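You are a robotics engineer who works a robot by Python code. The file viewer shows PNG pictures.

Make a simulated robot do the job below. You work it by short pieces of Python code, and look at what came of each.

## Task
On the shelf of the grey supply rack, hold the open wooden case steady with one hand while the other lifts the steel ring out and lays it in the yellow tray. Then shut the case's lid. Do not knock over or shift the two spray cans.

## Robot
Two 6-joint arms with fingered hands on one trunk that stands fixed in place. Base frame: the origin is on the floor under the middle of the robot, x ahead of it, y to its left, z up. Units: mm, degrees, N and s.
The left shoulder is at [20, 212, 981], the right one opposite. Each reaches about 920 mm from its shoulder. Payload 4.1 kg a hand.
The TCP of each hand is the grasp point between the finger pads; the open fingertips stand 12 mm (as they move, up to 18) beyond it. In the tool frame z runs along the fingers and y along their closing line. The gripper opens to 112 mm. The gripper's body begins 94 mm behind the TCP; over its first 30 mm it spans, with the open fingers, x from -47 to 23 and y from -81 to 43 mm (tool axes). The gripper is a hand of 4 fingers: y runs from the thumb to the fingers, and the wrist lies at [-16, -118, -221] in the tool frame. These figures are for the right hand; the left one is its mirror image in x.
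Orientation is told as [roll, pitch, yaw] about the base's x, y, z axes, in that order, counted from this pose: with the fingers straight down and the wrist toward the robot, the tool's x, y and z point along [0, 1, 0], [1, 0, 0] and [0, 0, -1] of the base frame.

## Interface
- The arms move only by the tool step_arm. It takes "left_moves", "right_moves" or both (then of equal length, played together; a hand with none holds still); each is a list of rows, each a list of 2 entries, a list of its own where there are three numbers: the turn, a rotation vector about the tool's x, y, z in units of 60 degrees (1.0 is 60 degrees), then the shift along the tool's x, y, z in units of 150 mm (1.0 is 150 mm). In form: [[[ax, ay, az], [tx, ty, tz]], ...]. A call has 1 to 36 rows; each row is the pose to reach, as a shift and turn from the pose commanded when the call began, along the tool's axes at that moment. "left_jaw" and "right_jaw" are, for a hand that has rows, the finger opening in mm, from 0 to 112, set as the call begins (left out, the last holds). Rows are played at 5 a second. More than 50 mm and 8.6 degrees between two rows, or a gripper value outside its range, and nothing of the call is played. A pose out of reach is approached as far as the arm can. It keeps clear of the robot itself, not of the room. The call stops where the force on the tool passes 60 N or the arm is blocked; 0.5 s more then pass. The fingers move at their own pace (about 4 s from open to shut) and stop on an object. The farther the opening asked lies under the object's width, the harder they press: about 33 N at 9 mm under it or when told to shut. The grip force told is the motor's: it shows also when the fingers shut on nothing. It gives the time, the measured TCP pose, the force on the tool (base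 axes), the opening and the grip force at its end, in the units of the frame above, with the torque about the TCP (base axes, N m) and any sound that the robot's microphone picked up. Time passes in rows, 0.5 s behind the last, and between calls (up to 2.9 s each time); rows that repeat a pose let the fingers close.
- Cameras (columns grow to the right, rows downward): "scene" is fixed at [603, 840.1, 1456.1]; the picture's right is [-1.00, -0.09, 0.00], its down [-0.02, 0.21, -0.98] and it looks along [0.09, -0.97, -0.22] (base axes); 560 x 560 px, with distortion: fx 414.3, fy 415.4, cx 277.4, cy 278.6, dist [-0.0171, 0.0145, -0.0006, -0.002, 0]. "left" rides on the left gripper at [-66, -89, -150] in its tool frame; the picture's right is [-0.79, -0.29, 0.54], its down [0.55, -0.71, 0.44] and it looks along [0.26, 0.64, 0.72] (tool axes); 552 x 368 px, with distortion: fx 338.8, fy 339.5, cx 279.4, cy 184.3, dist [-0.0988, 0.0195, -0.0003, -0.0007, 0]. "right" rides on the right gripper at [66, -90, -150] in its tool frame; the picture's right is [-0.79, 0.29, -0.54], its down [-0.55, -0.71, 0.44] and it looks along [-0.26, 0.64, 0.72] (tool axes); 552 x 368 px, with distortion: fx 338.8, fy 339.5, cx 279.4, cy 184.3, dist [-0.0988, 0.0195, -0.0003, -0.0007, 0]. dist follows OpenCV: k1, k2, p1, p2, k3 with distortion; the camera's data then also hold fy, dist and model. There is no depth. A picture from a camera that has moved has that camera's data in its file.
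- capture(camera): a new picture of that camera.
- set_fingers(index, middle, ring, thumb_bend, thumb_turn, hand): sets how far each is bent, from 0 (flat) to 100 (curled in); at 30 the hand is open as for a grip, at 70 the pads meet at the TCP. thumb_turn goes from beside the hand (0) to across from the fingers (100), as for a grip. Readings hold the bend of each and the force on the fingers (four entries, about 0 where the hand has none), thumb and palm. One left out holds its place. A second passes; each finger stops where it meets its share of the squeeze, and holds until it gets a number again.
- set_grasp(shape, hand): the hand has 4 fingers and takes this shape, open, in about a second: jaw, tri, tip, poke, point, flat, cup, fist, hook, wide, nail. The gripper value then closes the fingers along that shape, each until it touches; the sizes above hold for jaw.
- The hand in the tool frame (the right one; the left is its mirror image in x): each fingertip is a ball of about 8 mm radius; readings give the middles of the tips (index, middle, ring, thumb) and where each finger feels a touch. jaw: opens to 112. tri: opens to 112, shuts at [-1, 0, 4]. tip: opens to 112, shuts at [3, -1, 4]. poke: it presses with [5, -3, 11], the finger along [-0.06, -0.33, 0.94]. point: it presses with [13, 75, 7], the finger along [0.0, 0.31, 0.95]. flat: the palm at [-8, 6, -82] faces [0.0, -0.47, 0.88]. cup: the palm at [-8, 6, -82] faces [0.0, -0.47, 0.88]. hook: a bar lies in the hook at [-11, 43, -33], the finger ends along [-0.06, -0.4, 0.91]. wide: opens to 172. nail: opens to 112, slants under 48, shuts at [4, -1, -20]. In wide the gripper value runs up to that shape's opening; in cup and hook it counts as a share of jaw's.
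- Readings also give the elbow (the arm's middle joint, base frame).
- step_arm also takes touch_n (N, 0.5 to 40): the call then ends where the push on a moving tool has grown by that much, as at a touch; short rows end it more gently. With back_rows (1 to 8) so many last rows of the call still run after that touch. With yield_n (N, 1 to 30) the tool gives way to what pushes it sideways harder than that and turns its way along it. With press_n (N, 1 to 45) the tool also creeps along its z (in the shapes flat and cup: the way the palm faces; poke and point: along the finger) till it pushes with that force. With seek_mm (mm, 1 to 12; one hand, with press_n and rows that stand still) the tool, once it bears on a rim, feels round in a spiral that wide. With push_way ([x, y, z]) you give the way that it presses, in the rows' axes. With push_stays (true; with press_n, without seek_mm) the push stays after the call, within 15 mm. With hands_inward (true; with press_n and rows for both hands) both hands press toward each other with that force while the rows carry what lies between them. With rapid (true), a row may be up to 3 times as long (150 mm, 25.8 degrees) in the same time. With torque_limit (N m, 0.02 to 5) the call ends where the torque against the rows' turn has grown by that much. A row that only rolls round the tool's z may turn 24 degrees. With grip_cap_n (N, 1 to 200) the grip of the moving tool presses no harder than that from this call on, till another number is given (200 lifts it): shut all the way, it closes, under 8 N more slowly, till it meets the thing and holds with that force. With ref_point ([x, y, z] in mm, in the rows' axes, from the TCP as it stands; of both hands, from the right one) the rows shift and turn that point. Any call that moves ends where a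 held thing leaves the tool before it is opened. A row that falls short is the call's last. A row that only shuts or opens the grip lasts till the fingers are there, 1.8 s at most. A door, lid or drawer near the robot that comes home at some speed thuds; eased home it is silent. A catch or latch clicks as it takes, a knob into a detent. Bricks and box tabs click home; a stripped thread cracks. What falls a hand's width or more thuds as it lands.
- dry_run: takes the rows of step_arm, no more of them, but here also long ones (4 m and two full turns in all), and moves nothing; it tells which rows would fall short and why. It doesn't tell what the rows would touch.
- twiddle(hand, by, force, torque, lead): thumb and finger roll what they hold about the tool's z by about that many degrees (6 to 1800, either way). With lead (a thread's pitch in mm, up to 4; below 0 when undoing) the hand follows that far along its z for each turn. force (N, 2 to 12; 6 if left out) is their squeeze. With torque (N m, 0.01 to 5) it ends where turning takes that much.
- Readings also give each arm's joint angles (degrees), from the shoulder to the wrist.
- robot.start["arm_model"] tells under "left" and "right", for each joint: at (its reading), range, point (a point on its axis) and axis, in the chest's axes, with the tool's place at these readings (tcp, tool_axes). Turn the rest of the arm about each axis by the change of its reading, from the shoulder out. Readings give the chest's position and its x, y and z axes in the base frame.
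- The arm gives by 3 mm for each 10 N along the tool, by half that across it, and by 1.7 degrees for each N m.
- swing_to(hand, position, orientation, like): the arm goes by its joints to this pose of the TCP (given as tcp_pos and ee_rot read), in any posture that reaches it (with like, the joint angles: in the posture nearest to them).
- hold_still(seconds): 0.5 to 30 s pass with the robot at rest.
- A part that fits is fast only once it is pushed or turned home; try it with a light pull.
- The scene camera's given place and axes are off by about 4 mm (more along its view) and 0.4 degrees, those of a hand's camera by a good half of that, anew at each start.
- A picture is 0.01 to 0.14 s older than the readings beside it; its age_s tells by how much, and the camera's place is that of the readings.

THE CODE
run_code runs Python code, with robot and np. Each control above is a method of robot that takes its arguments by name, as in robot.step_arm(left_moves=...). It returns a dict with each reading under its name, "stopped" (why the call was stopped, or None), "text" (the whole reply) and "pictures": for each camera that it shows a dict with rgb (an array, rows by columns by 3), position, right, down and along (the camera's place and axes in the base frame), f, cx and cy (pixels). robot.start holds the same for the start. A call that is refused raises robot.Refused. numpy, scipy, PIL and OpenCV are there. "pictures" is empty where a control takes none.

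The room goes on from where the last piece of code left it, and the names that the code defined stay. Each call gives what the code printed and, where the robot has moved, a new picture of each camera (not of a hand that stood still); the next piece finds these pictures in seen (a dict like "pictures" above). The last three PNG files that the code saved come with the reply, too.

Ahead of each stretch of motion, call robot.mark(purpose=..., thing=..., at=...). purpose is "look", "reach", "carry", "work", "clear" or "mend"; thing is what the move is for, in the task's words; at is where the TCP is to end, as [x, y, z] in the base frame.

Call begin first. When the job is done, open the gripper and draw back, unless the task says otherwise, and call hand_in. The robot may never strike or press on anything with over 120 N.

Request:
begin()

```text
The code runs in /workdir/runs/start0.
time: 0.0
left_tcp_pos: [302.9, 103.6, 1337.4]
left_ee_rot: [0.0, 0.0, -8.1]
left_force: [0.2, 0.0, -0.3]
left_wrist_torque: [0.02, 0.0, -0.02]
left_gripper_width: 111.7
left_gripper_force: 0.1
left_shape: jaw
left_bend: [30.0, 30.0, 30.0, 30.0, 97.0]
left_finger forces: [0.0, 0.0, 0.0, 0.0, 0.0, 0.0]
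left_fingertips: [[-11.8, 63.0, 4.6], [11.1, 63.9, 4.4], [33.5, 64.3, 0.3], [-0.3, -64.0, 1.9]]
left_joint angles: [-66.6, 4.1, 0.0, 70.3, -39.1, 98.8, 43.1]
left_elbow: [44.7, 285.2, 1345.9]
right_tcp_pos: [335.6, -205.3, 1338.7]
right_ee_rot: [0.0, 0.0, -8.2]
right_force: [0.3, -0.4, 0.0]
right_wrist_torque: [0.03, 0.02, -0.02]
right_gripper_width: 111.7
right_gripper_force: 0.0
right_shape: jaw
right_bend: [30.0, 30.0, 30.0, 30.0, 97.0]
right_finger forces: [0.0, 0.0, 0.1, 0.1, 0.0, 0.0]
right_fingertips: [[12.3, 63.2, 3.7], [-10.7, 64.6, 3.5], [-33.6, 63.6, -0.9], [-0.1, -64.2, 1.3]]
right_joint angles: [-55.4, 0.7, 0.0, 69.9, -44.8, 101.2, 44.3]
right_elbow: [44.9, -310.7, 1342.0]
chest position: [0.3, 0.2, 980.8]
chest axes: [[1.0, 0.0, 0.0], [0.0, 1.0, 0.0], [0.0, 0.0, 1.0]]
at 0 s; pictures: scene, right, left
```

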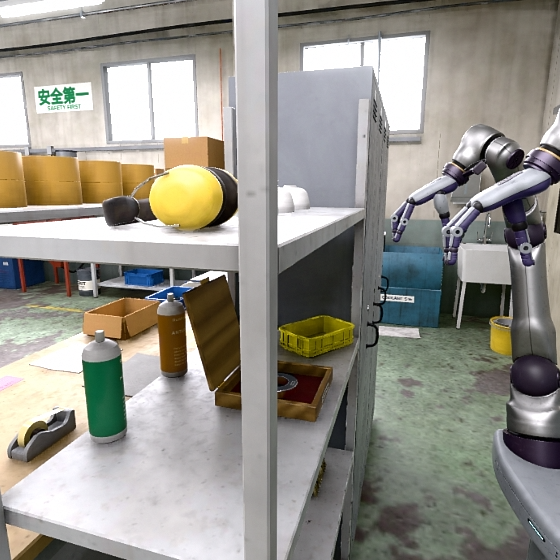

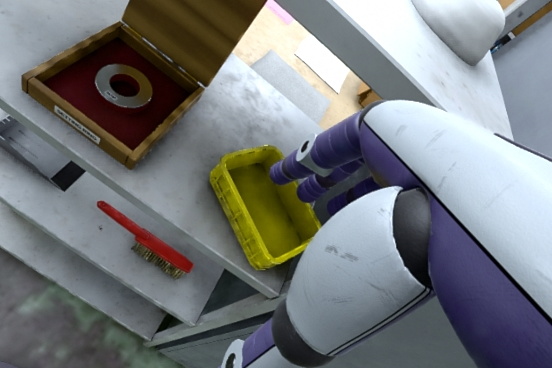

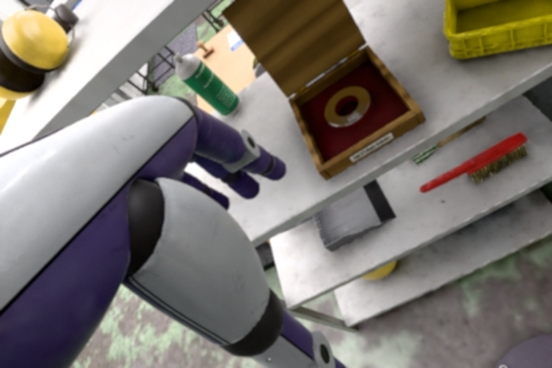

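```python
import numpy as np, cv2, json
from PIL import Image
S=robot.start
print(S.keys())
for k,p in S['pictures'].items():
    print(k,{a:(b if a!='rgb' else b.shape) for a,b in p.items()})
print(S['arm_model'])
P0=S['pictures']
for k in P0:
    im=Image.fromarray(np.asarray(P0[k]['rgb']).astype(np.uint8))
    im.resize((im.width*3,im.height*3),Image.LANCZOS).save(f'{k}0.png')
```

```text
dict_keys(['stopped', 'text', 'time', 'left_tcp_pos', 'left_ee_rot', 'left_force', 'left_wrist_torque', 'left_gripper_width', 'left_gripper_force', 'left_shape', 'left_bend', 'left_finger forces', 'left_fingertips', 'left_joint angles', 'left_elbow', 'right_tcp_pos', 'right_ee_rot', 'right_force', 'right_wrist_torque', 'right_gripper_width', 'right_gripper_force', 'right_shape', 'right_bend', 'right_finger forces', 'right_fingertips', 'right_joint angles', 'right_elbow', 'chest position', 'chest axes', 'pictures', 'arm_model'])
scene {'position': array([ 603. ,  840.1, 1456.1]), 'right': array([-0.9957, -0.0927,  0.    ]), 'down': array([-0.02  ,  0.2143, -0.9766]), 'along': array([ 0.0906, -0.9723, -0.2153]), 'f': 414.3, 'cx': 277.4, 'cy': 278.6, 'fy': 415.4, 'dist': array([-0.0171,  0.0145, -0.0006, -0.002 ,  0.    ]), 'model': 'radial', 'age_s': 0.068, 'rgb': (560, 560, 3)}
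right {'position': array([ 255.3, -126.8, 1488. ]), 'right': array([ 0.171 , -0.8245,  0.5395]), 'down': array([-0.7815, -0.4469, -0.4353]), 'along': array([ 0.6   , -0.3472, -0.7207]), 'f': 338.8, 'cx': 279.4, 'cy': 184.3, 'fy': 339.5, 'dist': array([-0.0988,  0.0195, -0.0003, -0.0007,  0.    ]), 'model': 'radial', 'age_s': 0.019, 'rgb': (368, 552, 3)}
left {'position': array([ 205.7,   51.8, 1487.8]), 'right': array([-0.3958, -0.7444, -0.5379]), 'down': array([-0.6253,  0.6473, -0.4357]), 'along': array([ 0.6725,  0.1639, -0.7218]), 'f': 338.8, 'cx': 279.4, 'cy': 184.3, 'fy': 339.5, 'dist': array([-0.0988,  0.0195, -0.0003, -0.0007,  0.    ]), 'model': 'radial', 'age_s': 0.053, 'rgb': (368, 552, 3)}
{'left': {'at': [-66.58, 4.05, 0.0, 70.27, -39.12, 98.85, 43.14], 'range': [[-129.0, 129.0], [-84.0, 118.0], [0.0, 0.0], [2.0, 147.0], [-164.0, 164.0], [-115.0, 115.0], [-172.0, 172.0]], 'point': [[20.0, 156.6, -151.4], [20.0, 211.9, 0.0], [23.1, 243.3, 107.1], [44.9, 284.4, 366.1], [75.4, 238.7, 445.8], [188.7, 138.2, 577.9], [230.4, 132.3, 522.0]], 'axis': [[0.0, 0.3429, 0.9394], [0.9176, 0.3734, -0.1363], [0.0, 0.0, 0.0], [0.9176, 0.3734, -0.1363], [-0.3827, 0.7373, -0.5568], [0.6441, 0.645, 0.4113], [-0.5956, 0.0855, 0.7988]], 'slides': [False, False, False, False, False, False, False], 'tcp': [303.3, 105.1, 356.5], 'tool_axes': [[0.1417, 0.9899, -0.0002], [0.9899, -0.1417, -0.0002], [-0.0002, -0.0002, -1.0]]}, 'right': {'at': [-55.37, 0.74, 0.0, 69.95, -44.83, 101.2, 44.35], 'range': [[-129.0, 129.0], [-84.0, 118.0], [0.0, 0.0], [2.0, 147.0], [-164.0, 164.0], [-115.0, 115.0], [-172.0, 172.0]], 'point': [[20.0, -156.6, -151.4], [20.0, -211.9, 0.0], [20.8, -249.1, 105.3], [43.4, -307.6, 360.8], [84.8, -273.2, 441.5], [215.4, -204.8, 577.9], [257.1, -210.9, 522.0]], 'axis':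 [[0.0, 0.3429, -0.9394], [-0.8229, 0.5338, 0.1949], [0.0, 0.0, 0.0], [-0.8229, 0.5338, 0.1949], [0.5363, 0.6161, 0.5769], [-0.4511, 0.7869, -0.4211], [0.5956, -0.086, -0.7987]], 'slides': [False, False, False, False, False, False, False], 'tcp': [334.7, -205.4, 356.6], 'tool_axes': [[0.142, 0.9899, -0.0006], [0.9899, -0.142, 0.0], [-0.0001, -0.0006, -1.0]]}}
at 0 s; pictures: scene0.png, right0.png, left0.png
```

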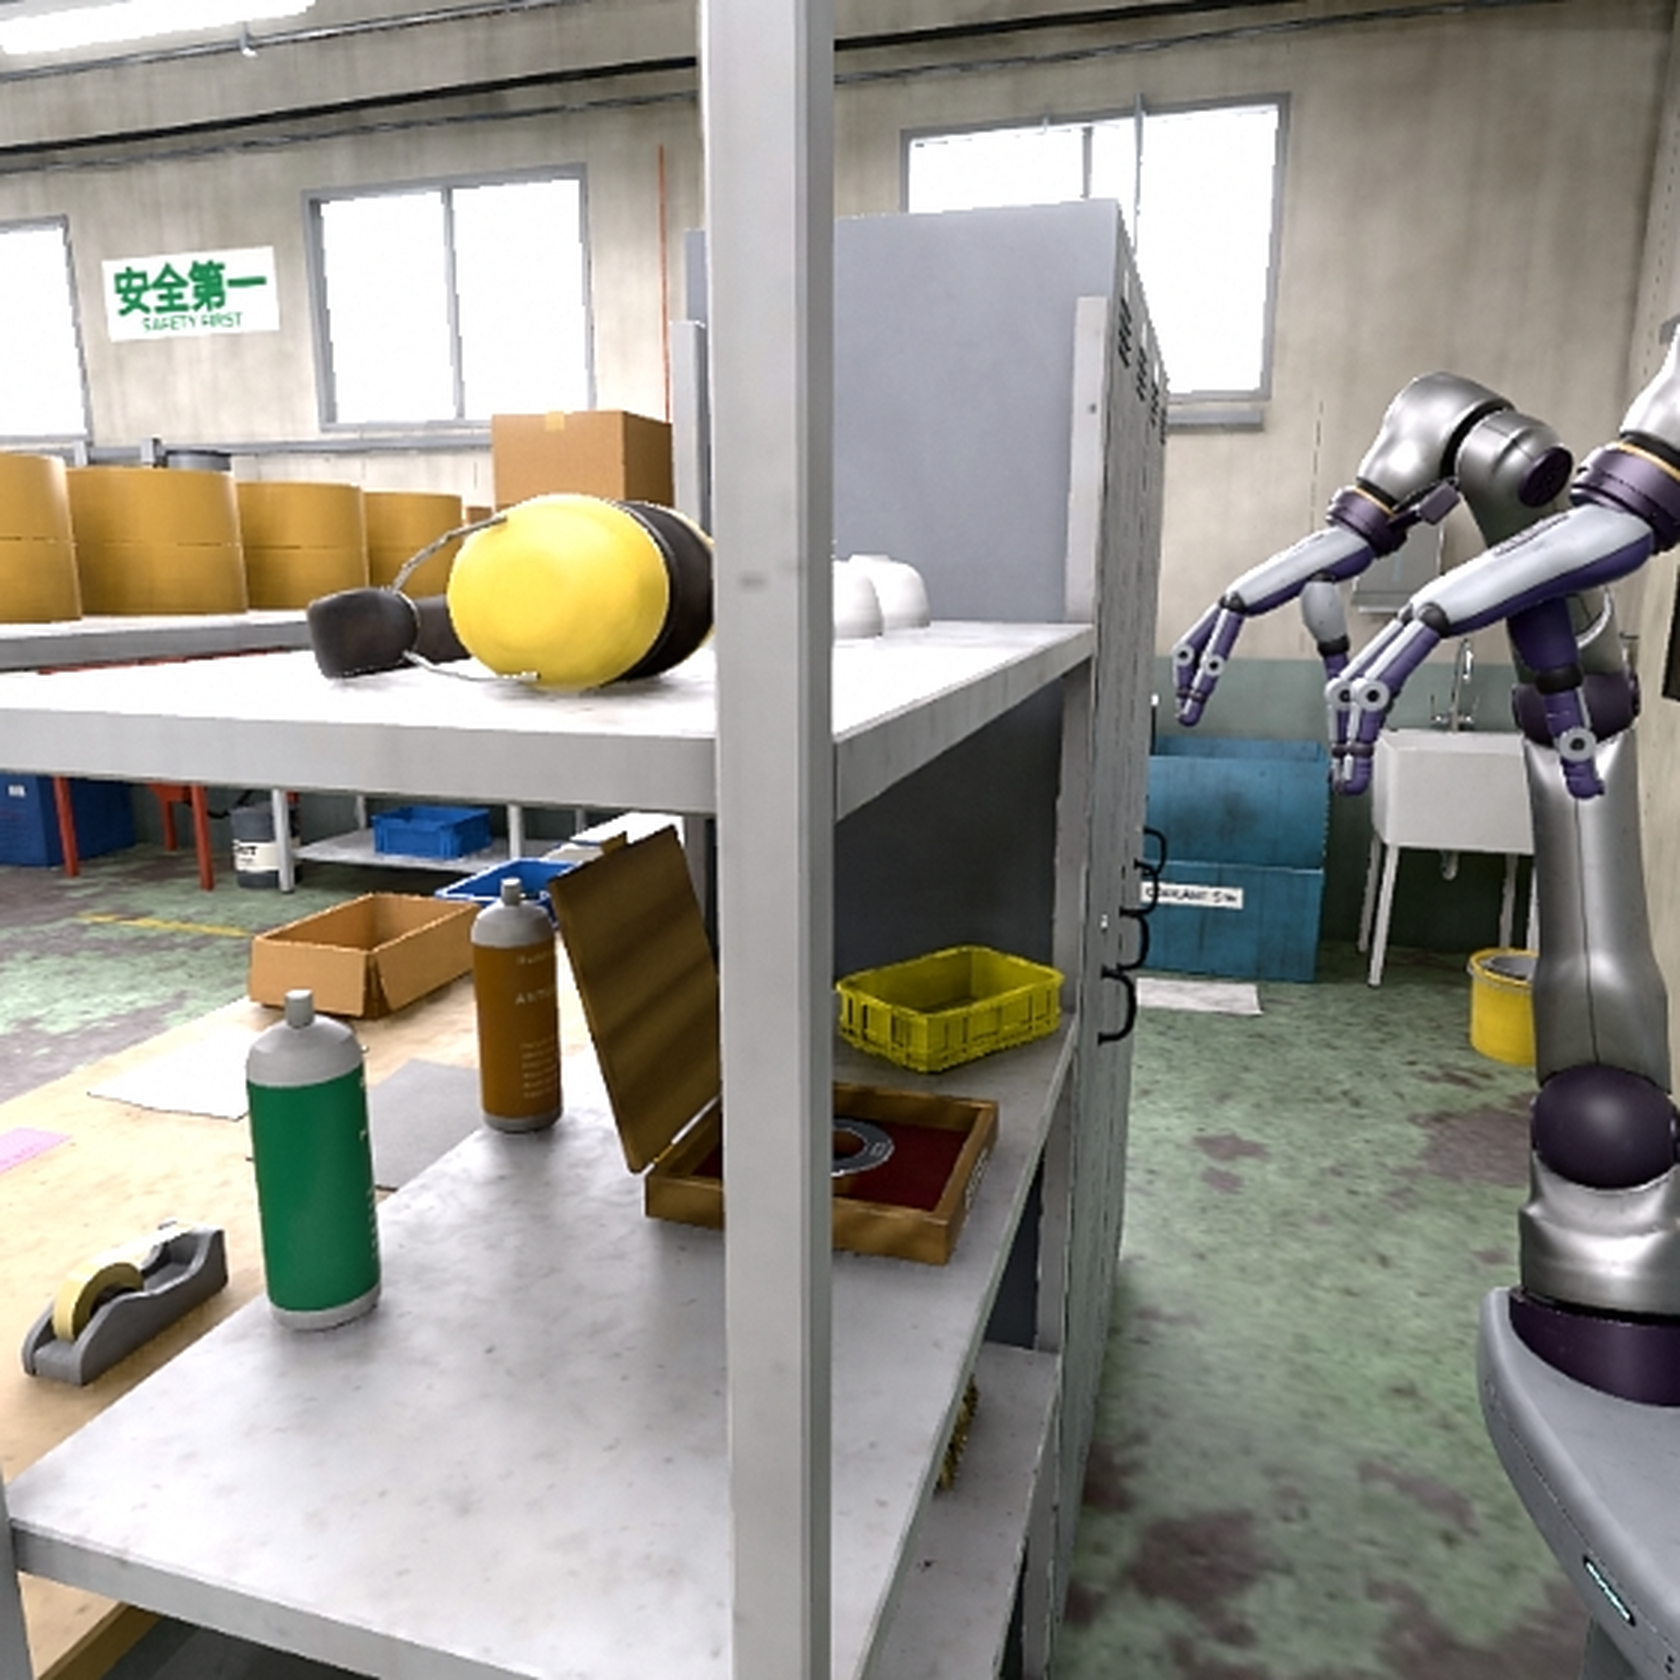

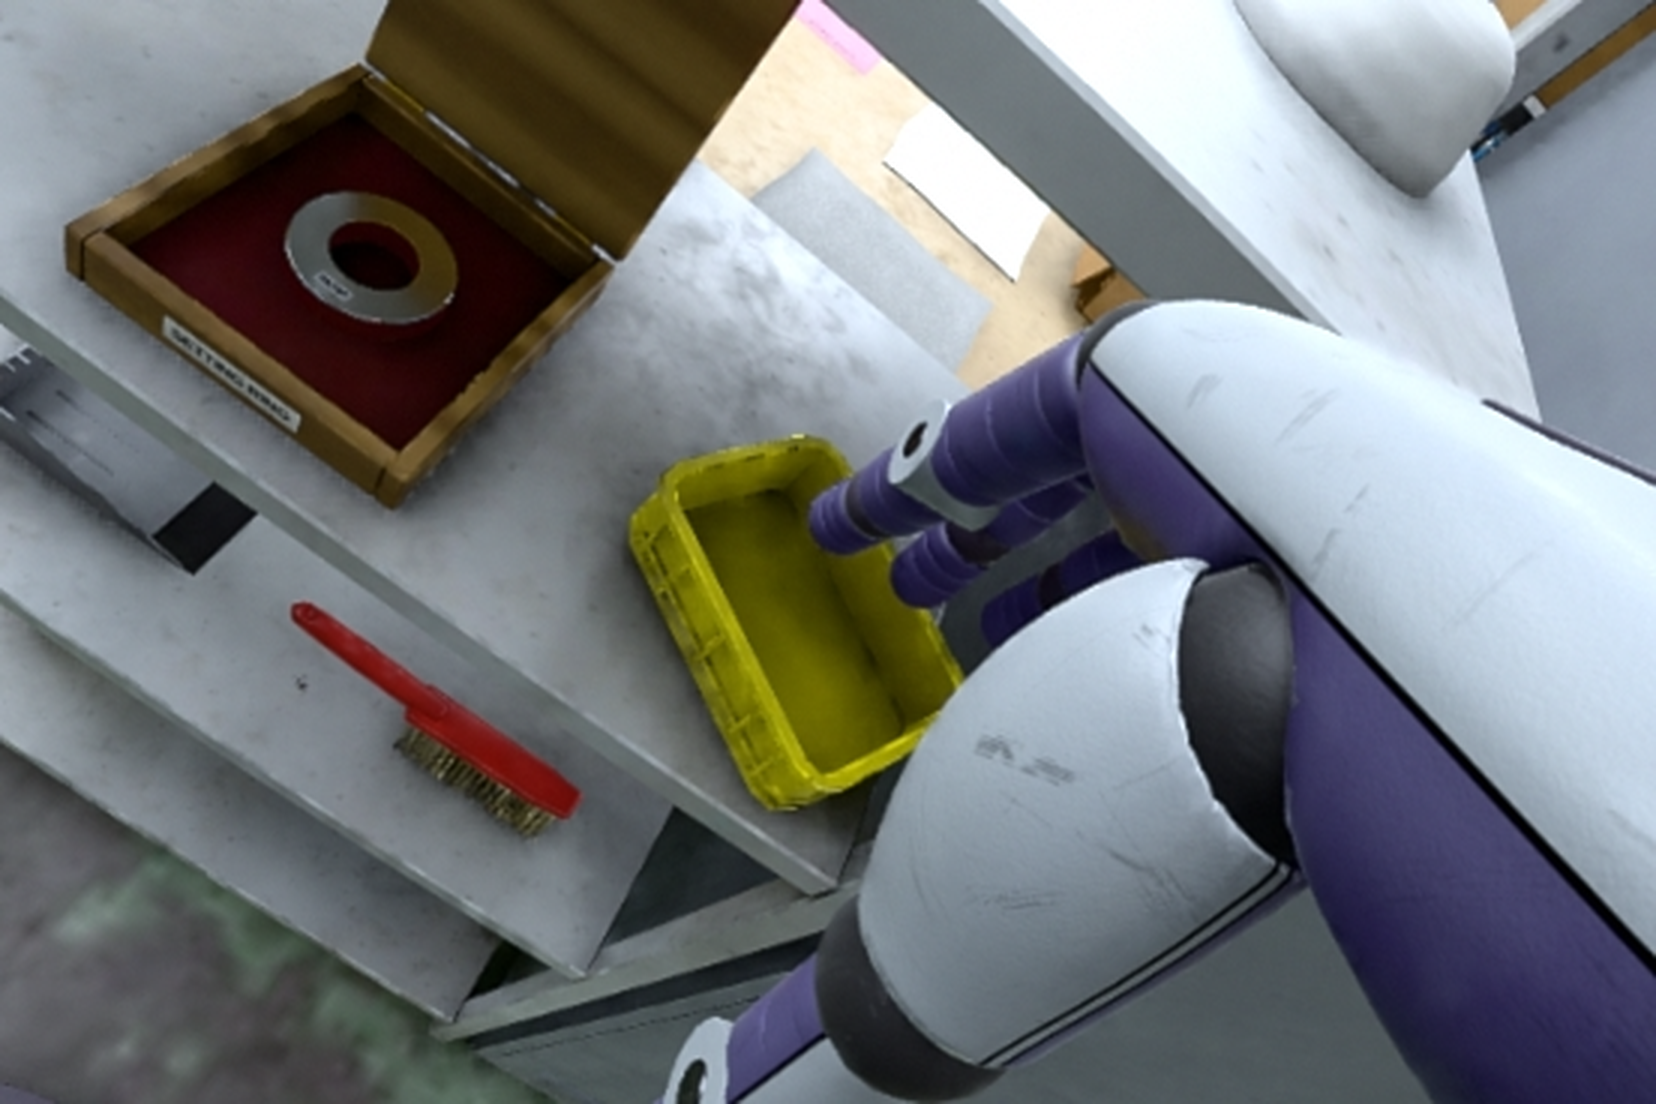

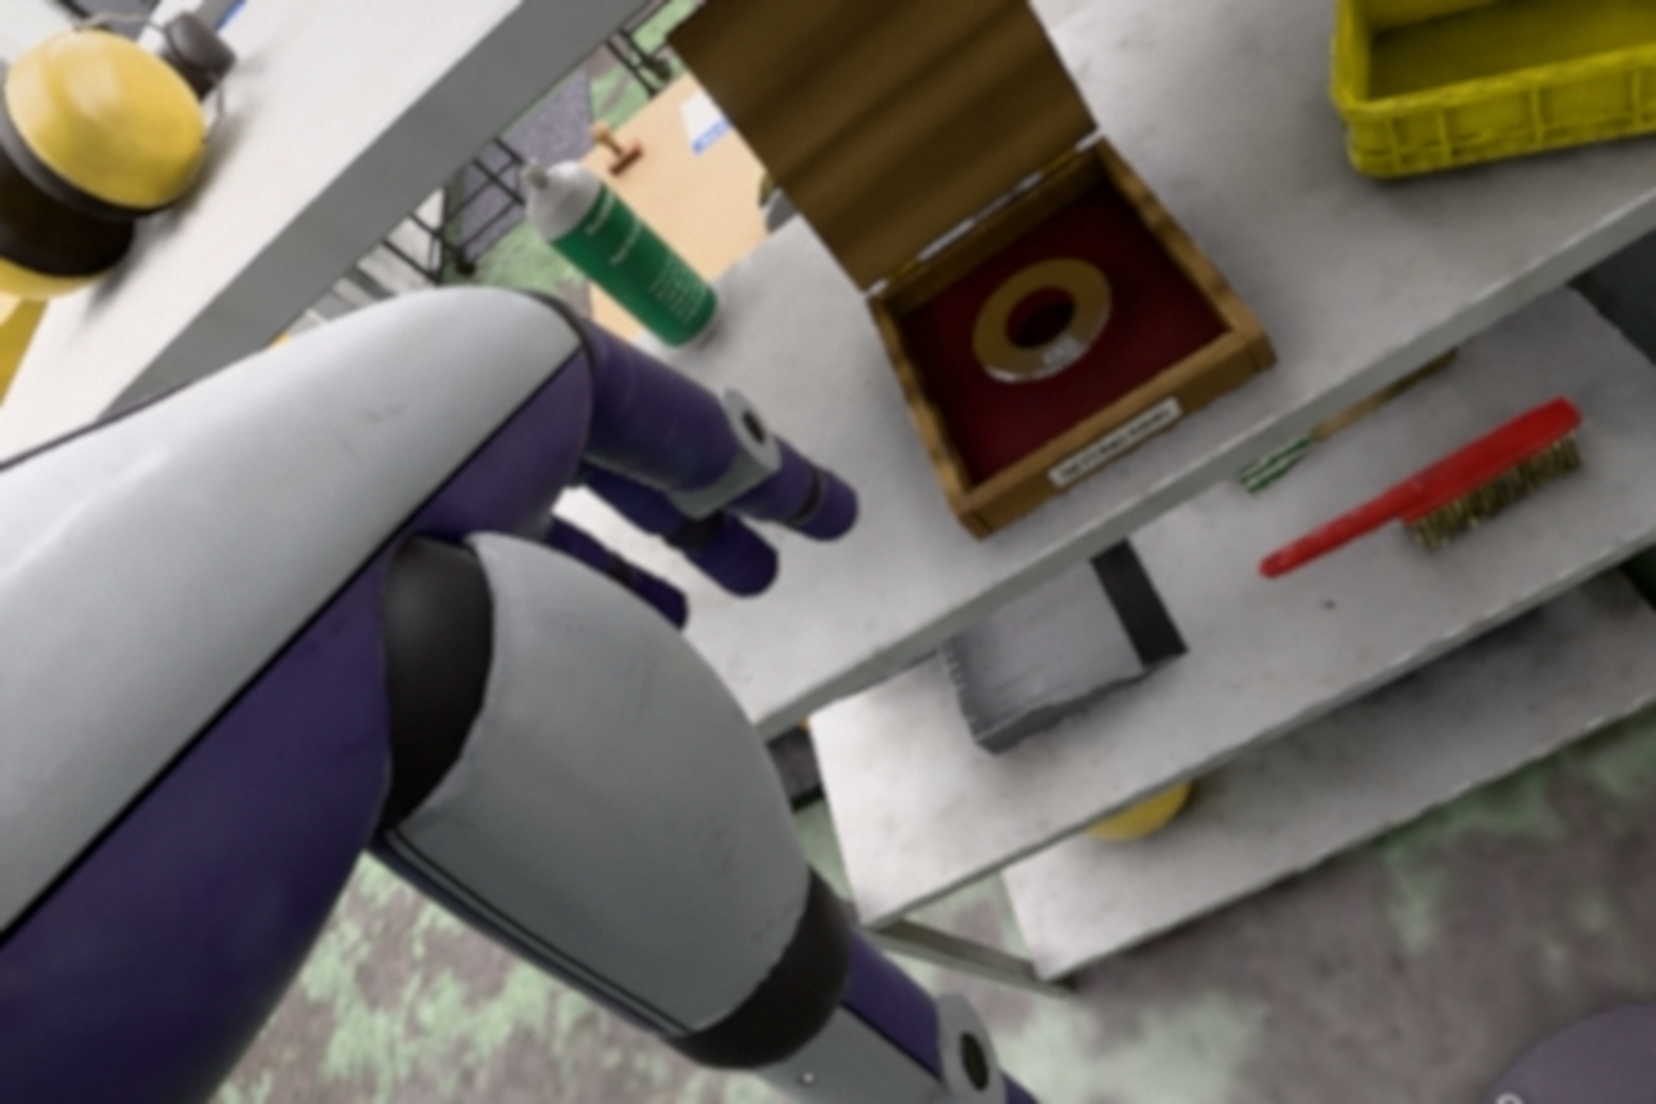

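```python
from scipy.spatial.transform import Rotation as Rot
from scipy.optimize import least_squares
np.set_printoptions(precision=1,suppress=True,linewidth=160)
def camR(p):
    R=np.stack([p['right'],p['down'],p['along']],1).astype(float)
    u,s,vt=np.linalg.svd(R); return u@vt
def camK(p): return np.array([[p['f'],0,p['cx']],[0,p['fy'],p['cy']],[0,0,1.]])
def ray(p,uv):
    n=cv2.undistortPointsIter(np.array([[uv]],float),camK(p),np.array(p['dist'],float),None,None,(3,100,1e-9))[0,0]
    d=camR(p)@np.array([n[0],n[1],1.]); return np.array(p['position'],float),d/np.linalg.norm(d)
def proj(p,X):
    X=np.atleast_2d(np.array(X,float)); Xc=(X-np.array(p['position']))@camR(p)
    uv,_=cv2.projectPoints(Xc.reshape(-1,1,3),np.zeros(3),np.zeros(3),camK(p),np.array(p['dist'],float)); return uv[:,0]
def tri(obs):
    A=np.zeros((3,3));b=np.zeros(3)
    for p,uv in obs:
        o,d=ray(p,uv);M=np.eye(3)-np.outer(d,d);A+=M;b+=M@o
    X=np.linalg.solve(A,b)
    return X,[np.round(proj(p,X)[0]-uv,1).tolist() for p,uv in obs]
def onz(p,uv,z):
    o,d=ray(p,uv);return o+d*(z-o[2])/d[2]
def onax(p,uv,ax,v):
    o,d=ray(p,uv);return o+d*(v-o[ax])/d[ax]
def s3(u,v): return ((u+.5)/3-.5,(v+.5)/3-.5)
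def crop(p,box,name,k=8,gamma=1.0,pts=None):
    a=np.asarray(p['rgb']).astype(np.uint8)
    a=(255*(a/255.)**gamma).astype(np.uint8)
    x0,y0,x1,y1=box
    c=cv2.resize(a[y0:y1,x0:x1],None,fx=k,fy=k,interpolation=cv2.INTER_CUBIC)
    st=10 if k>=6 else 20
    for x in range((x0//st+1)*st,x1,st):
        X=int((x-x0+.5)*k);cv2.line(c,(X,0),(X,8),(0,255,255),1);cv2.putText(c,str(x),(X-12,20),0,0.4,(0,255,255),1)
    for y in range((y0//st+1)*st,y1,st):
        Y=int((y-y0+.5)*k);cv2.line(c,(0,Y),(8,Y),(0,255,255),1);cv2.putText(c,str(y),(10,Y+4),0,0.4,(0,255,255),1)
    if pts is not None:
        for uv in proj(p,pts):
            cv2.circle(c,(int((uv[0]-x0+.5)*k),int((uv[1]-y0+.5)*k)),2,(0,255,0),-1)
    Image.fromarray(c).save(name)
sc,rc,lc=P0['scene'],P0['right'],P0['left']
F={'FL top':[(sc,s3(947,1222)),(rc,s3(66,226)),(lc,s3(960,515))],
'FL bot':[(sc,s3(945,1264)),(rc,s3(68,270)),(lc,s3(980,540))],
'FR top':[(sc,s3(998,1103)),(rc,s3(400,480)),(lc,s3(1262,330))],
'FR bot':[(sc,s3(996,1140)),(rc,s3(393,510)),(lc,s3(1277,360))],
'BL top':[(sc,s3(645,1178)),(rc,s3(360,64)),(lc,s3(866,297))],
'BR top':[(rc,s3(614,264)),(lc,s3(1105,138))],
'lid TL':[(sc,s3(552,881)),(lc,s3(668,38))],
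'ring':[(rc,s3(371,257)),(lc,s3(1042,319))],
'green top':[(sc,s3(299,993)),(lc,s3(530,172))],
}
for k,o in F.items(): print(k,*tri(o))
crop(sc,(170,260,370,440),'a.png',7,0.7)
crop(rc,(10,0,230,180),'b.png',7,0.6)
crop(lc,(215,0,435,190),'c.png',7,0.6)
```

```text
FL top [ 593.2   86.  1027.9] [[1.9, 0.6], [5.0, -0.7], [-1.5, 1.8]]
FL bot [593.6  86.5 996.4] [[2.0, 0.9], [4.2, -1.7], [-0.7, 1.4]]
FR top [ 552.3 -106.1 1026.7] [[1.7, 0.7], [4.1, -2.2], [-0.8, 2.0]]
FR bot [ 553.7 -108.7  993.7] [[1.4, 0.4], [3.6, -1.9], [-0.7, 2.1]]
BL top [ 809.8   40.9 1025.4] [[1.3, 0.7], [3.3, -0.9], [-0.9, 1.8]]
BR top [ 745.  -147.7 1042.3] [[0.0, -0.0], [0.0, 0.0]]
lid TL [ 874.9   23.7 1237.9] [[0.3, 0.9], [-0.7, -1.0]]
ring [ 656.1  -32.3 1040.7] [[0.3, -1.1], [0.8, 0.6]]
green top [ 988.2  162.3 1199.2] [[0.8, 2.1], [-1.1, -1.5]]
at 0 s; pictures: a.png, b.png, c.png
```

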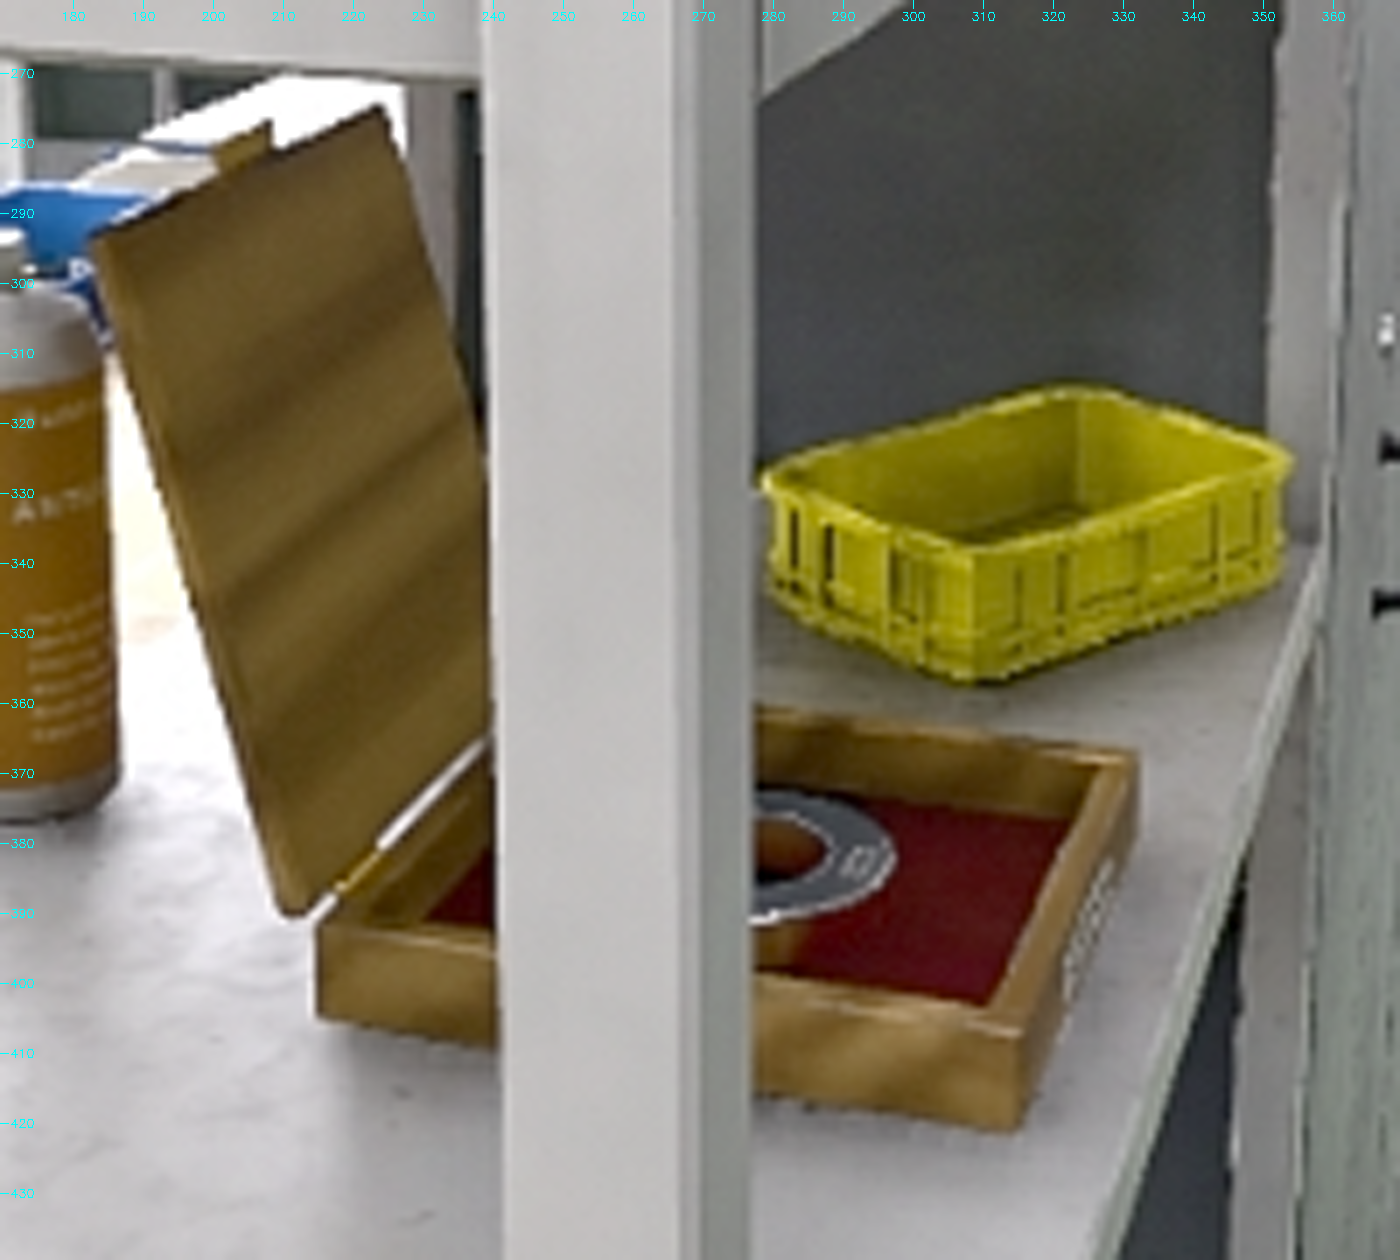

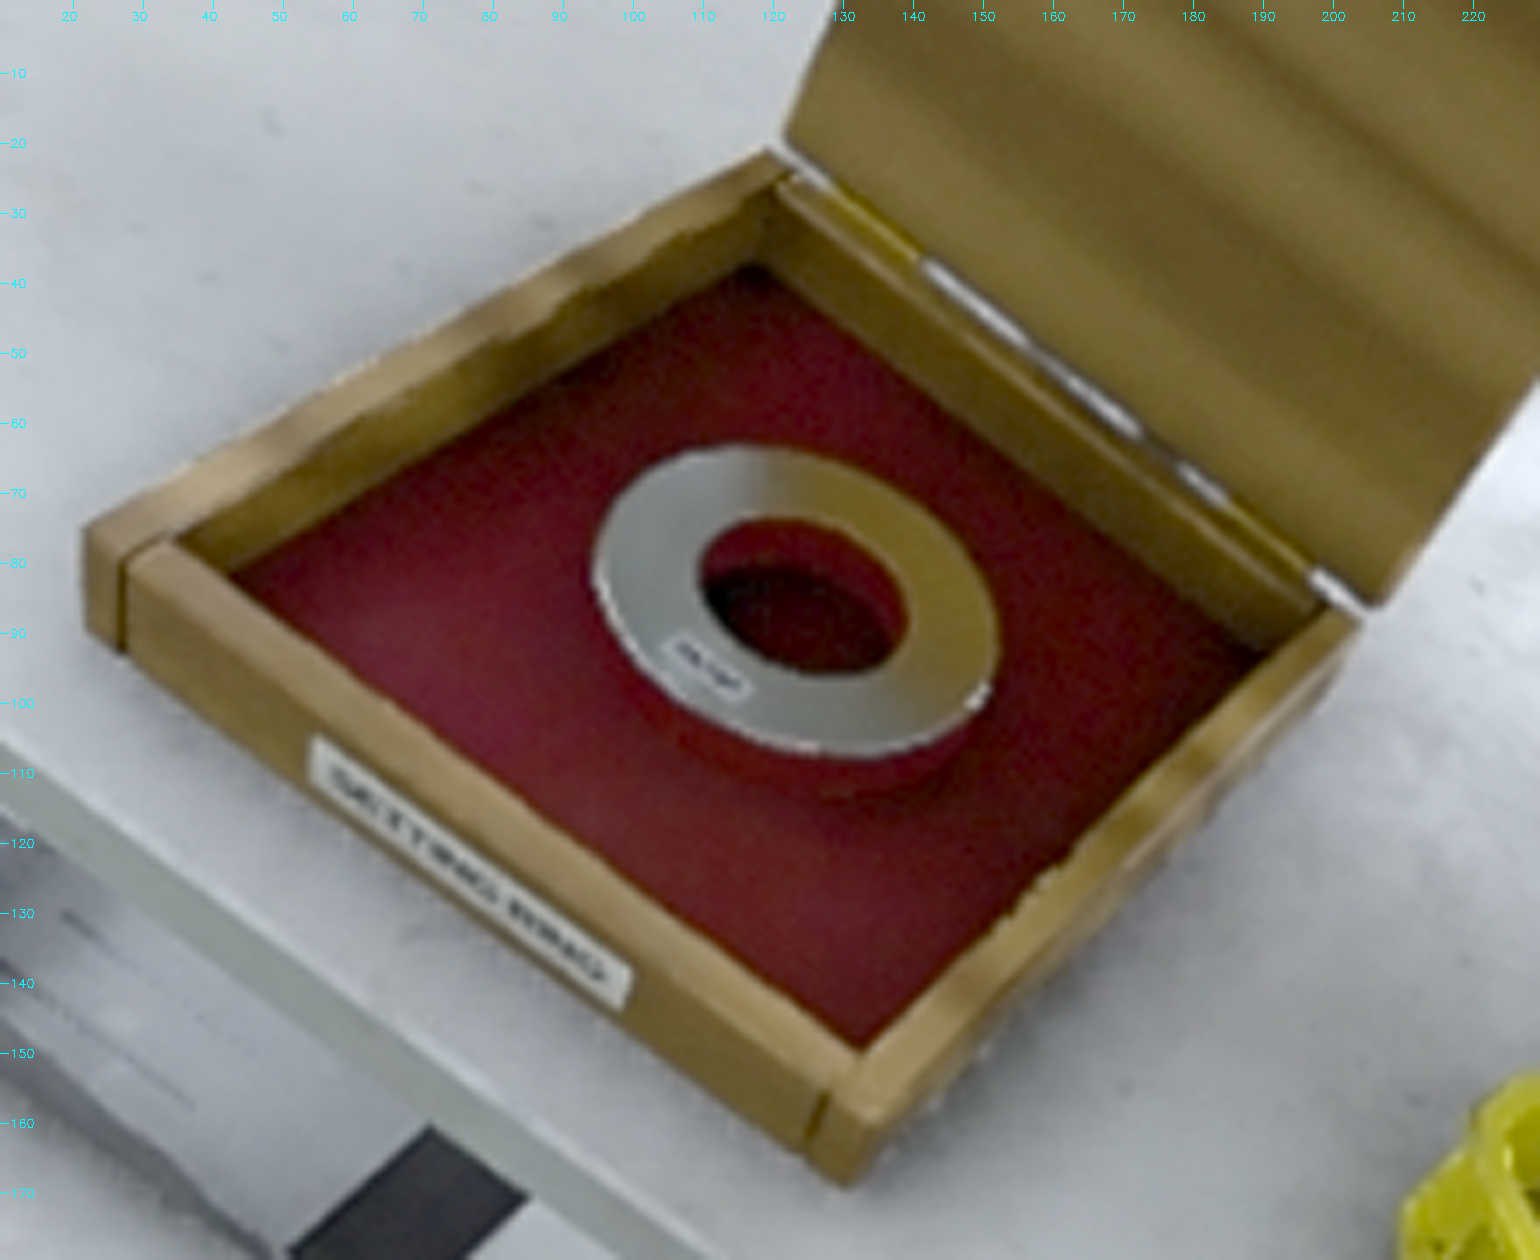

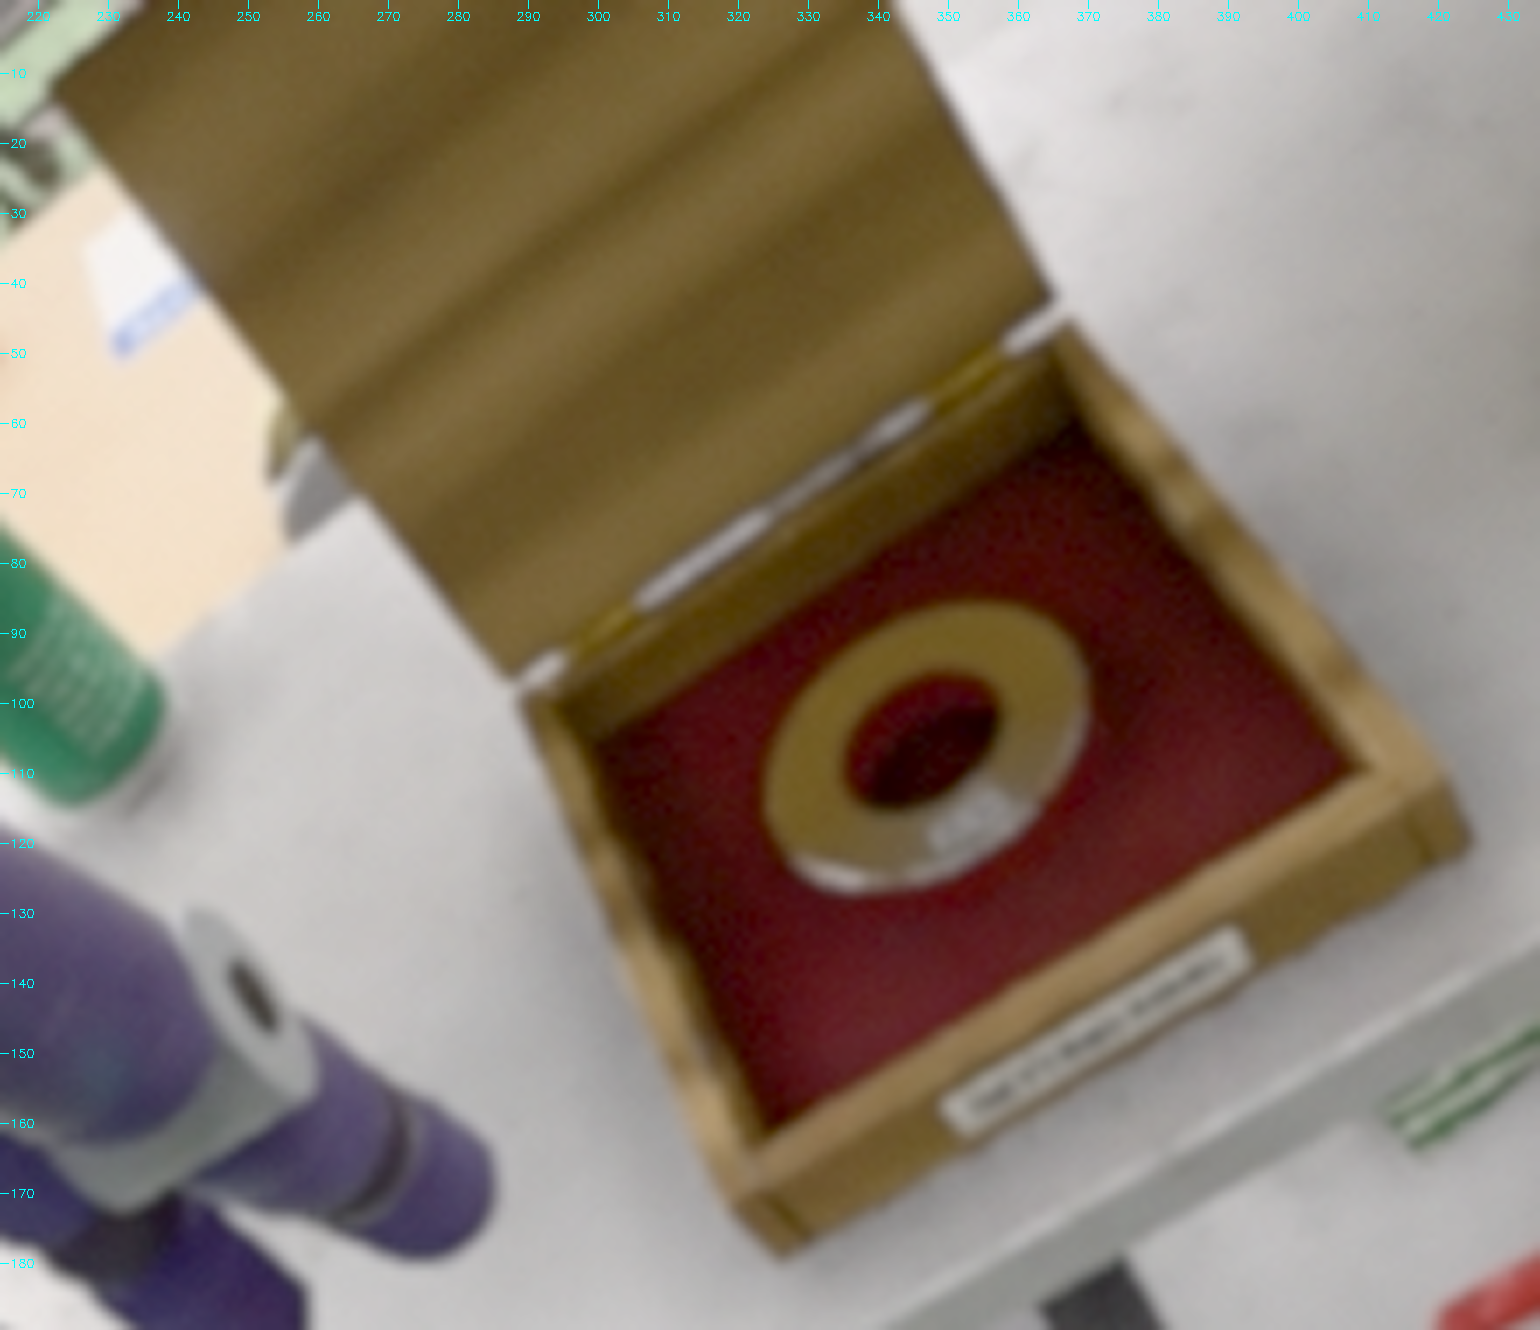

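```python
def cp(x0,y0,k): return lambda X,Y:(x0+(X+.5)/k-.5,y0+(Y+.5)/k-.5)
A=cp(170,260,7);B=cp(10,0,7);C=cp(215,0,7)
OBS=[('s','FLt',A(1022,1030)),('s','FLb',A(1016,1131)),('s','FRt',A(1139,752)),('s','FRb',A(1136,832)),('s','BLt',A(316,930)),('s','BLb',A(316,1016)),('s','lTL',A(108,238)),('s','lTR',A(385,107)),
('r','FLt',B(82,532)),('r','FLb',B(85,628)),('r','FRt',B(865,1122)),('r','FRb',B(848,1190)),('r','BLt',B(770,146)),('r','BRt',B(1366,622)),('r','lBL',B(783,135)),('r','lBR',B(1380,610)),('r','iFL',B(178,538)),('r','iFR',B(862,1052)),
('l','FLt',C(735,1200)),('l','FLb',C(783,1260)),('l','FRt',C(1445,775)),('l','FRb',C(1475,845)),('l','BLt',C(517,698)),('l','BRt',C(1072,318)),('l','lBL',C(512,683)),('l','lBR',C(1056,297)),('l','lTL',C(50,92)),('l','iFL',C(760,1145)),('l','iFR',C(1368,768)),('r','fBL',B(752,262))]
RING=[('r','o',[B(*q) for q in [(592,575),(640,470),(750,443),(880,478),(970,560),(1000,640),(970,712),(850,758),(720,728),(625,650)]]),
('r','i',[B(*q) for q in [(698,575),(770,518),(860,548),(908,620),(835,676),(740,643)]]),
('l','o',[C(*q) for q in [(762,795),(800,690),(900,615),(990,598),(1070,635),(1092,705),(1040,815),(950,880),(860,896),(790,865)]]),
('l','i',[C(*q) for q in [(843,765),(880,695),(950,672),(1003,715),(960,785),(890,812)]]),
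('s','o',[A(*q) for q in [(770,790),(840,805),(897,855),(860,900),(770,922)]]),
('s','i',[A(*q) for q in [(770,820),(828,853),(770,886)]])]
def adj(p,v):
    q=dict(p);R=Rot.from_rotvec(np.radians(v[3:6])).as_matrix()@camR(p)
    q['position']=np.array(p['position'])+v[:3];q['right'],q['down'],q['along']=R.T;return q
def model(m):
    cx,cy,z0,yaw,D,W,H,t,ang,gap,L,fl=m[:12]
    u=np.array([np.cos(np.radians(yaw)),np.sin(np.radians(yaw)),0]);v=np.array([-u[1],u[0],0]);z=np.array([0,0,1.])
    c=np.array([cx,cy,z0]);P={}
    for a,sa in(('F',-1),('B',1)):
        for b,sb in(('L',1),('R',-1)):
            P[a+b+'b']=c+sa*D/2*u+sb*W/2*v;P[a+b+'t']=P[a+b+'b']+H*z
            P['i'+a+b]=c+sa*(D/2-t)*u+sb*(W/2-t)*v+H*z
            P['f'+a+b]=c+sa*(D/2-t)*u+sb*(W/2-t)*v+fl*z
    d=-np.cos(np.radians(ang))*u+np.sin(np.radians(ang))*z
    for b in 'LR':
        P['lB'+b]=P['B'+b+'t']+gap*(u+z)/1.414;P['lT'+b]=P['lB'+b]+L*d
    return P
def res(x):
    cams={'s':adj(sc,x[0:6]),'r':adj(rc,x[6:12]),'l':adj(lc,x[12:18])}
    P=model(x[18:30]);r=[]
    for c,k,uv in OBS: r+=list((proj(cams[c],P[k])[0]-uv)/0.6)
    rx,ry,rz,ro,ri=x[30:35]
    for c,k,uvs in RING:
        for uv in uvs:
            X=onz(cams[c],uv,rz); r.append((np.hypot(X[0]-rx,X[1]-ry)-(ro if k=='o' else ri))/(1.0 if c!='s' else 2))
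    r+=list(x[0:3]/4)+list(x[3:6]/.4)+list(x[6:9]/2.4)+list(x[9:12]/.3)+list(x[12:15]/2.4)+list(x[15:18]/.3)
    return np.array(r)
x0=np.r_[np.zeros(18),680,-33,995,-12,220,200,32,10,110,4,220,8,670,-33,1025,50,25]
sol=least_squares(res,x0);x=sol.x
sd=np.sqrt(np.diag(np.linalg.inv(sol.jac.T@sol.jac)))
np.set_printoptions(precision=2)
print(x[:18].reshape(3,6));print(x[18:]);print(sd[18:]);print(np.sqrt(np.mean(sol.fun**2)))
print(sol.fun[:2*len(OBS)].reshape(-1,2).T)
cams={'s':adj(sc,x[0:6]),'r':adj(rc,x[6:12]),'l':adj(lc,x[12:18])}
PM=model(x[18:30])
for k in PM: print(k,PM[k])
```

```text
[[-1.52 -0.95 -2.19 -0.01 -0.04 -0.33]
 [ 2.04 -0.89 -0.95 -0.2  -0.28 -0.07]
 [-1.49  1.23  1.74  0.15  0.17  0.09]]
[ 678.3   -33.    997.11  -12.04  219.31  198.05   30.27   12.33  104.9     5.34  215.31    6.49  678.97  -32.23 1020.79   48.32   23.73]
[3.18 2.53 3.74 0.21 1.47 1.2  0.75 0.4  0.49 0.78 1.56 1.79 3.27 2.54 3.71 0.37 0.32]
0.7358431451465595
[[-0.58  0.32 -0.27 -0.16 -0.16  0.62  0.11 -0.07  0.49  0.09  1.62 -1.57 -0.39 -0.46 -0.55 -0.94  0.69 -0.69 -0.81  0.19 -0.01 -0.28 -0.26 -0.55 -1.29  0.92
  -0.16 -0.57  1.11  1.23]
 [ 0.88 -0.32 -0.11  0.   -0.95  0.04  0.27 -0.09  0.22 -0.08 -0.18 -0.51  0.75  0.55 -0.44 -0.25  1.   -0.26  1.75  0.08 -0.87  0.18 -0.43 -1.26 -0.31  0.03
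  -0.1   0.56  0.01  0.34]]
FLb [591.72  86.73 997.11]
FLt [ 591.72   86.73 1027.39]
iFL [ 601.21   72.1  1027.39]
fFL [ 601.21   72.1  1003.61]
FRb [ 550.4  -106.97  997.11]
FRt [ 550.4  -106.97 1027.39]
iFR [ 565.03  -97.48 1027.39]
fFR [ 565.03  -97.48 1003.61]
BLb [806.2   40.97 997.11]
BLt [ 806.2    40.97 1027.39]
iBL [ 791.57   31.48 1027.39]
fBL [ 791.57   31.48 1003.61]
BRb [ 764.88 -152.73  997.11]
BRt [ 764.88 -152.73 1027.39]
iBR [ 755.39 -138.1  1027.39]
fBR [ 755.39 -138.1  1003.61]
lBL [ 809.9    40.18 1031.17]
lTL [ 864.06   28.62 1239.24]
lBR [ 768.57 -153.52 1031.17]
lTR [ 822.73 -165.07 1239.24]
at 0 s; pictures: none, as the robot has not moved
```

```python
np.set_printoptions(precision=1)
s_,r_,l_=cams['s'],cams['r'],cams['l']
Z0=997.1
print('front edge');
for c,uv in [(r_,B(0,735)),(r_,B(715,1255)),(r_,s3(836,885)),(l_,C(880,1325)),(l_,C(1538,940)),(l_,s3(1650,195)),(s_,s3(1072,1020)),(s_,s3(860,1675))]: print(onz(c,uv,Z0))
print('back/side');
for c,uv in [(s_,s3(10,1520)),(s_,s3(540,1678)),(r_,s3(702,160)),(r_,s3(965,385)),(r_,s3(872,790))]: print(onz(c,uv,Z0))
print('cans',onz(s_,s3(325,1305),Z0),onz(s_,s3(521,1120),Z0))
print('ring bottom')
for z in (1003,1005,1007,1009):
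    X=onz(r_,B(840,800),z);Y=onz(r_,B(770,565),z);print(z,np.hypot(*(X[:2]-x[30:32])),np.hypot(*(Y[:2]-x[30:32])))
# upper shelf: lines
def fitline(obs):
    def f(q):
        a=np.array([q[0],0,q[1]]);d=np.array([np.sin(np.radians(q[2])),np.cos(np.radians(q[2])),0]);r=[]
        for c,uv in obs:
            o,e=ray(c,uv);n=np.cross(d,e);r.append((o-a)@n/np.linalg.norm(n))
        return r
    s=least_squares(f,[540,1350,8]);return s.x,s.fun
print('upper top front',fitline([(s_,s3(836,742)),(s_,s3(1090,627)),(r_,s3(980,0)),(r_,s3(1340,332)),(l_,s3(522,0)),(l_,s3(100,415))]))
print('upper bottom front',fitline([(s_,s3(836,820)),(s_,s3(1088,657)),(r_,s3(830,5)),(r_,s3(1145,295)),(l_,s3(655,0)),(l_,s3(275,338))]))
print('shelf front',fitline([(r_,B(0,735)),(r_,B(715,1255)),(r_,s3(836,885)),(l_,C(880,1325)),(l_,C(1538,940)),(l_,s3(1650,195)),(s_,s3(1072,1020)),(s_,s3(860,1675))]))
crop(rc,(195,130,345,290),'b.png',8,0.7)
crop(lc,(430,0,552,80),'c.png',8,0.7)
crop(sc,(265,300,375,370),'a.png',12,0.7)
```

```text
front edge
[558.2  83.8 997.1]
[521.6 -91.1 997.1]
[ 454.2 -409.   997.1]
[556.   77.7 997.1]
[518.2 -98.4 997.1]
[ 477.3 -293.4  997.1]
[ 462.2 -379.8  997.1]
[627.8 406.4 997.1]
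back/side
[1048.3  354.7  997.1]
[761.8 419.1 997.1]
[ 959.2 -176.7  997.1]
[ 898.4 -449.4  997.1]
[ 518.4 -422.3  997.1]
cans [982.5 167.8 997.1] [ 947.7 -103.9  997.1]
ring bottom
1003 47.056085649939405 24.253217042822914
1005 48.450049769789736 22.518984979152922
1007 49.85746012217768 20.809883711218518
1009 51.277209539060784 19.132649154668815
upper top front (array([ 536.6, 1398.5,   12.1]), array([-0.7,  1.3,  0.5, -2.7,  0.4,  1.1]))
upper bottom front (array([ 536.9, 1372.2,   12.4]), array([-0.1,  0.6, -0.7, -0.6,  0.6,  0.2]))
shelf front (array([544. , 990.5,  11.9]), array([-0. , -0.3,  0.1, -0.2,  0.3,  0.1, -0.1,  0.2]))
at 0 s; pictures: b.png, c.png, a.png
```

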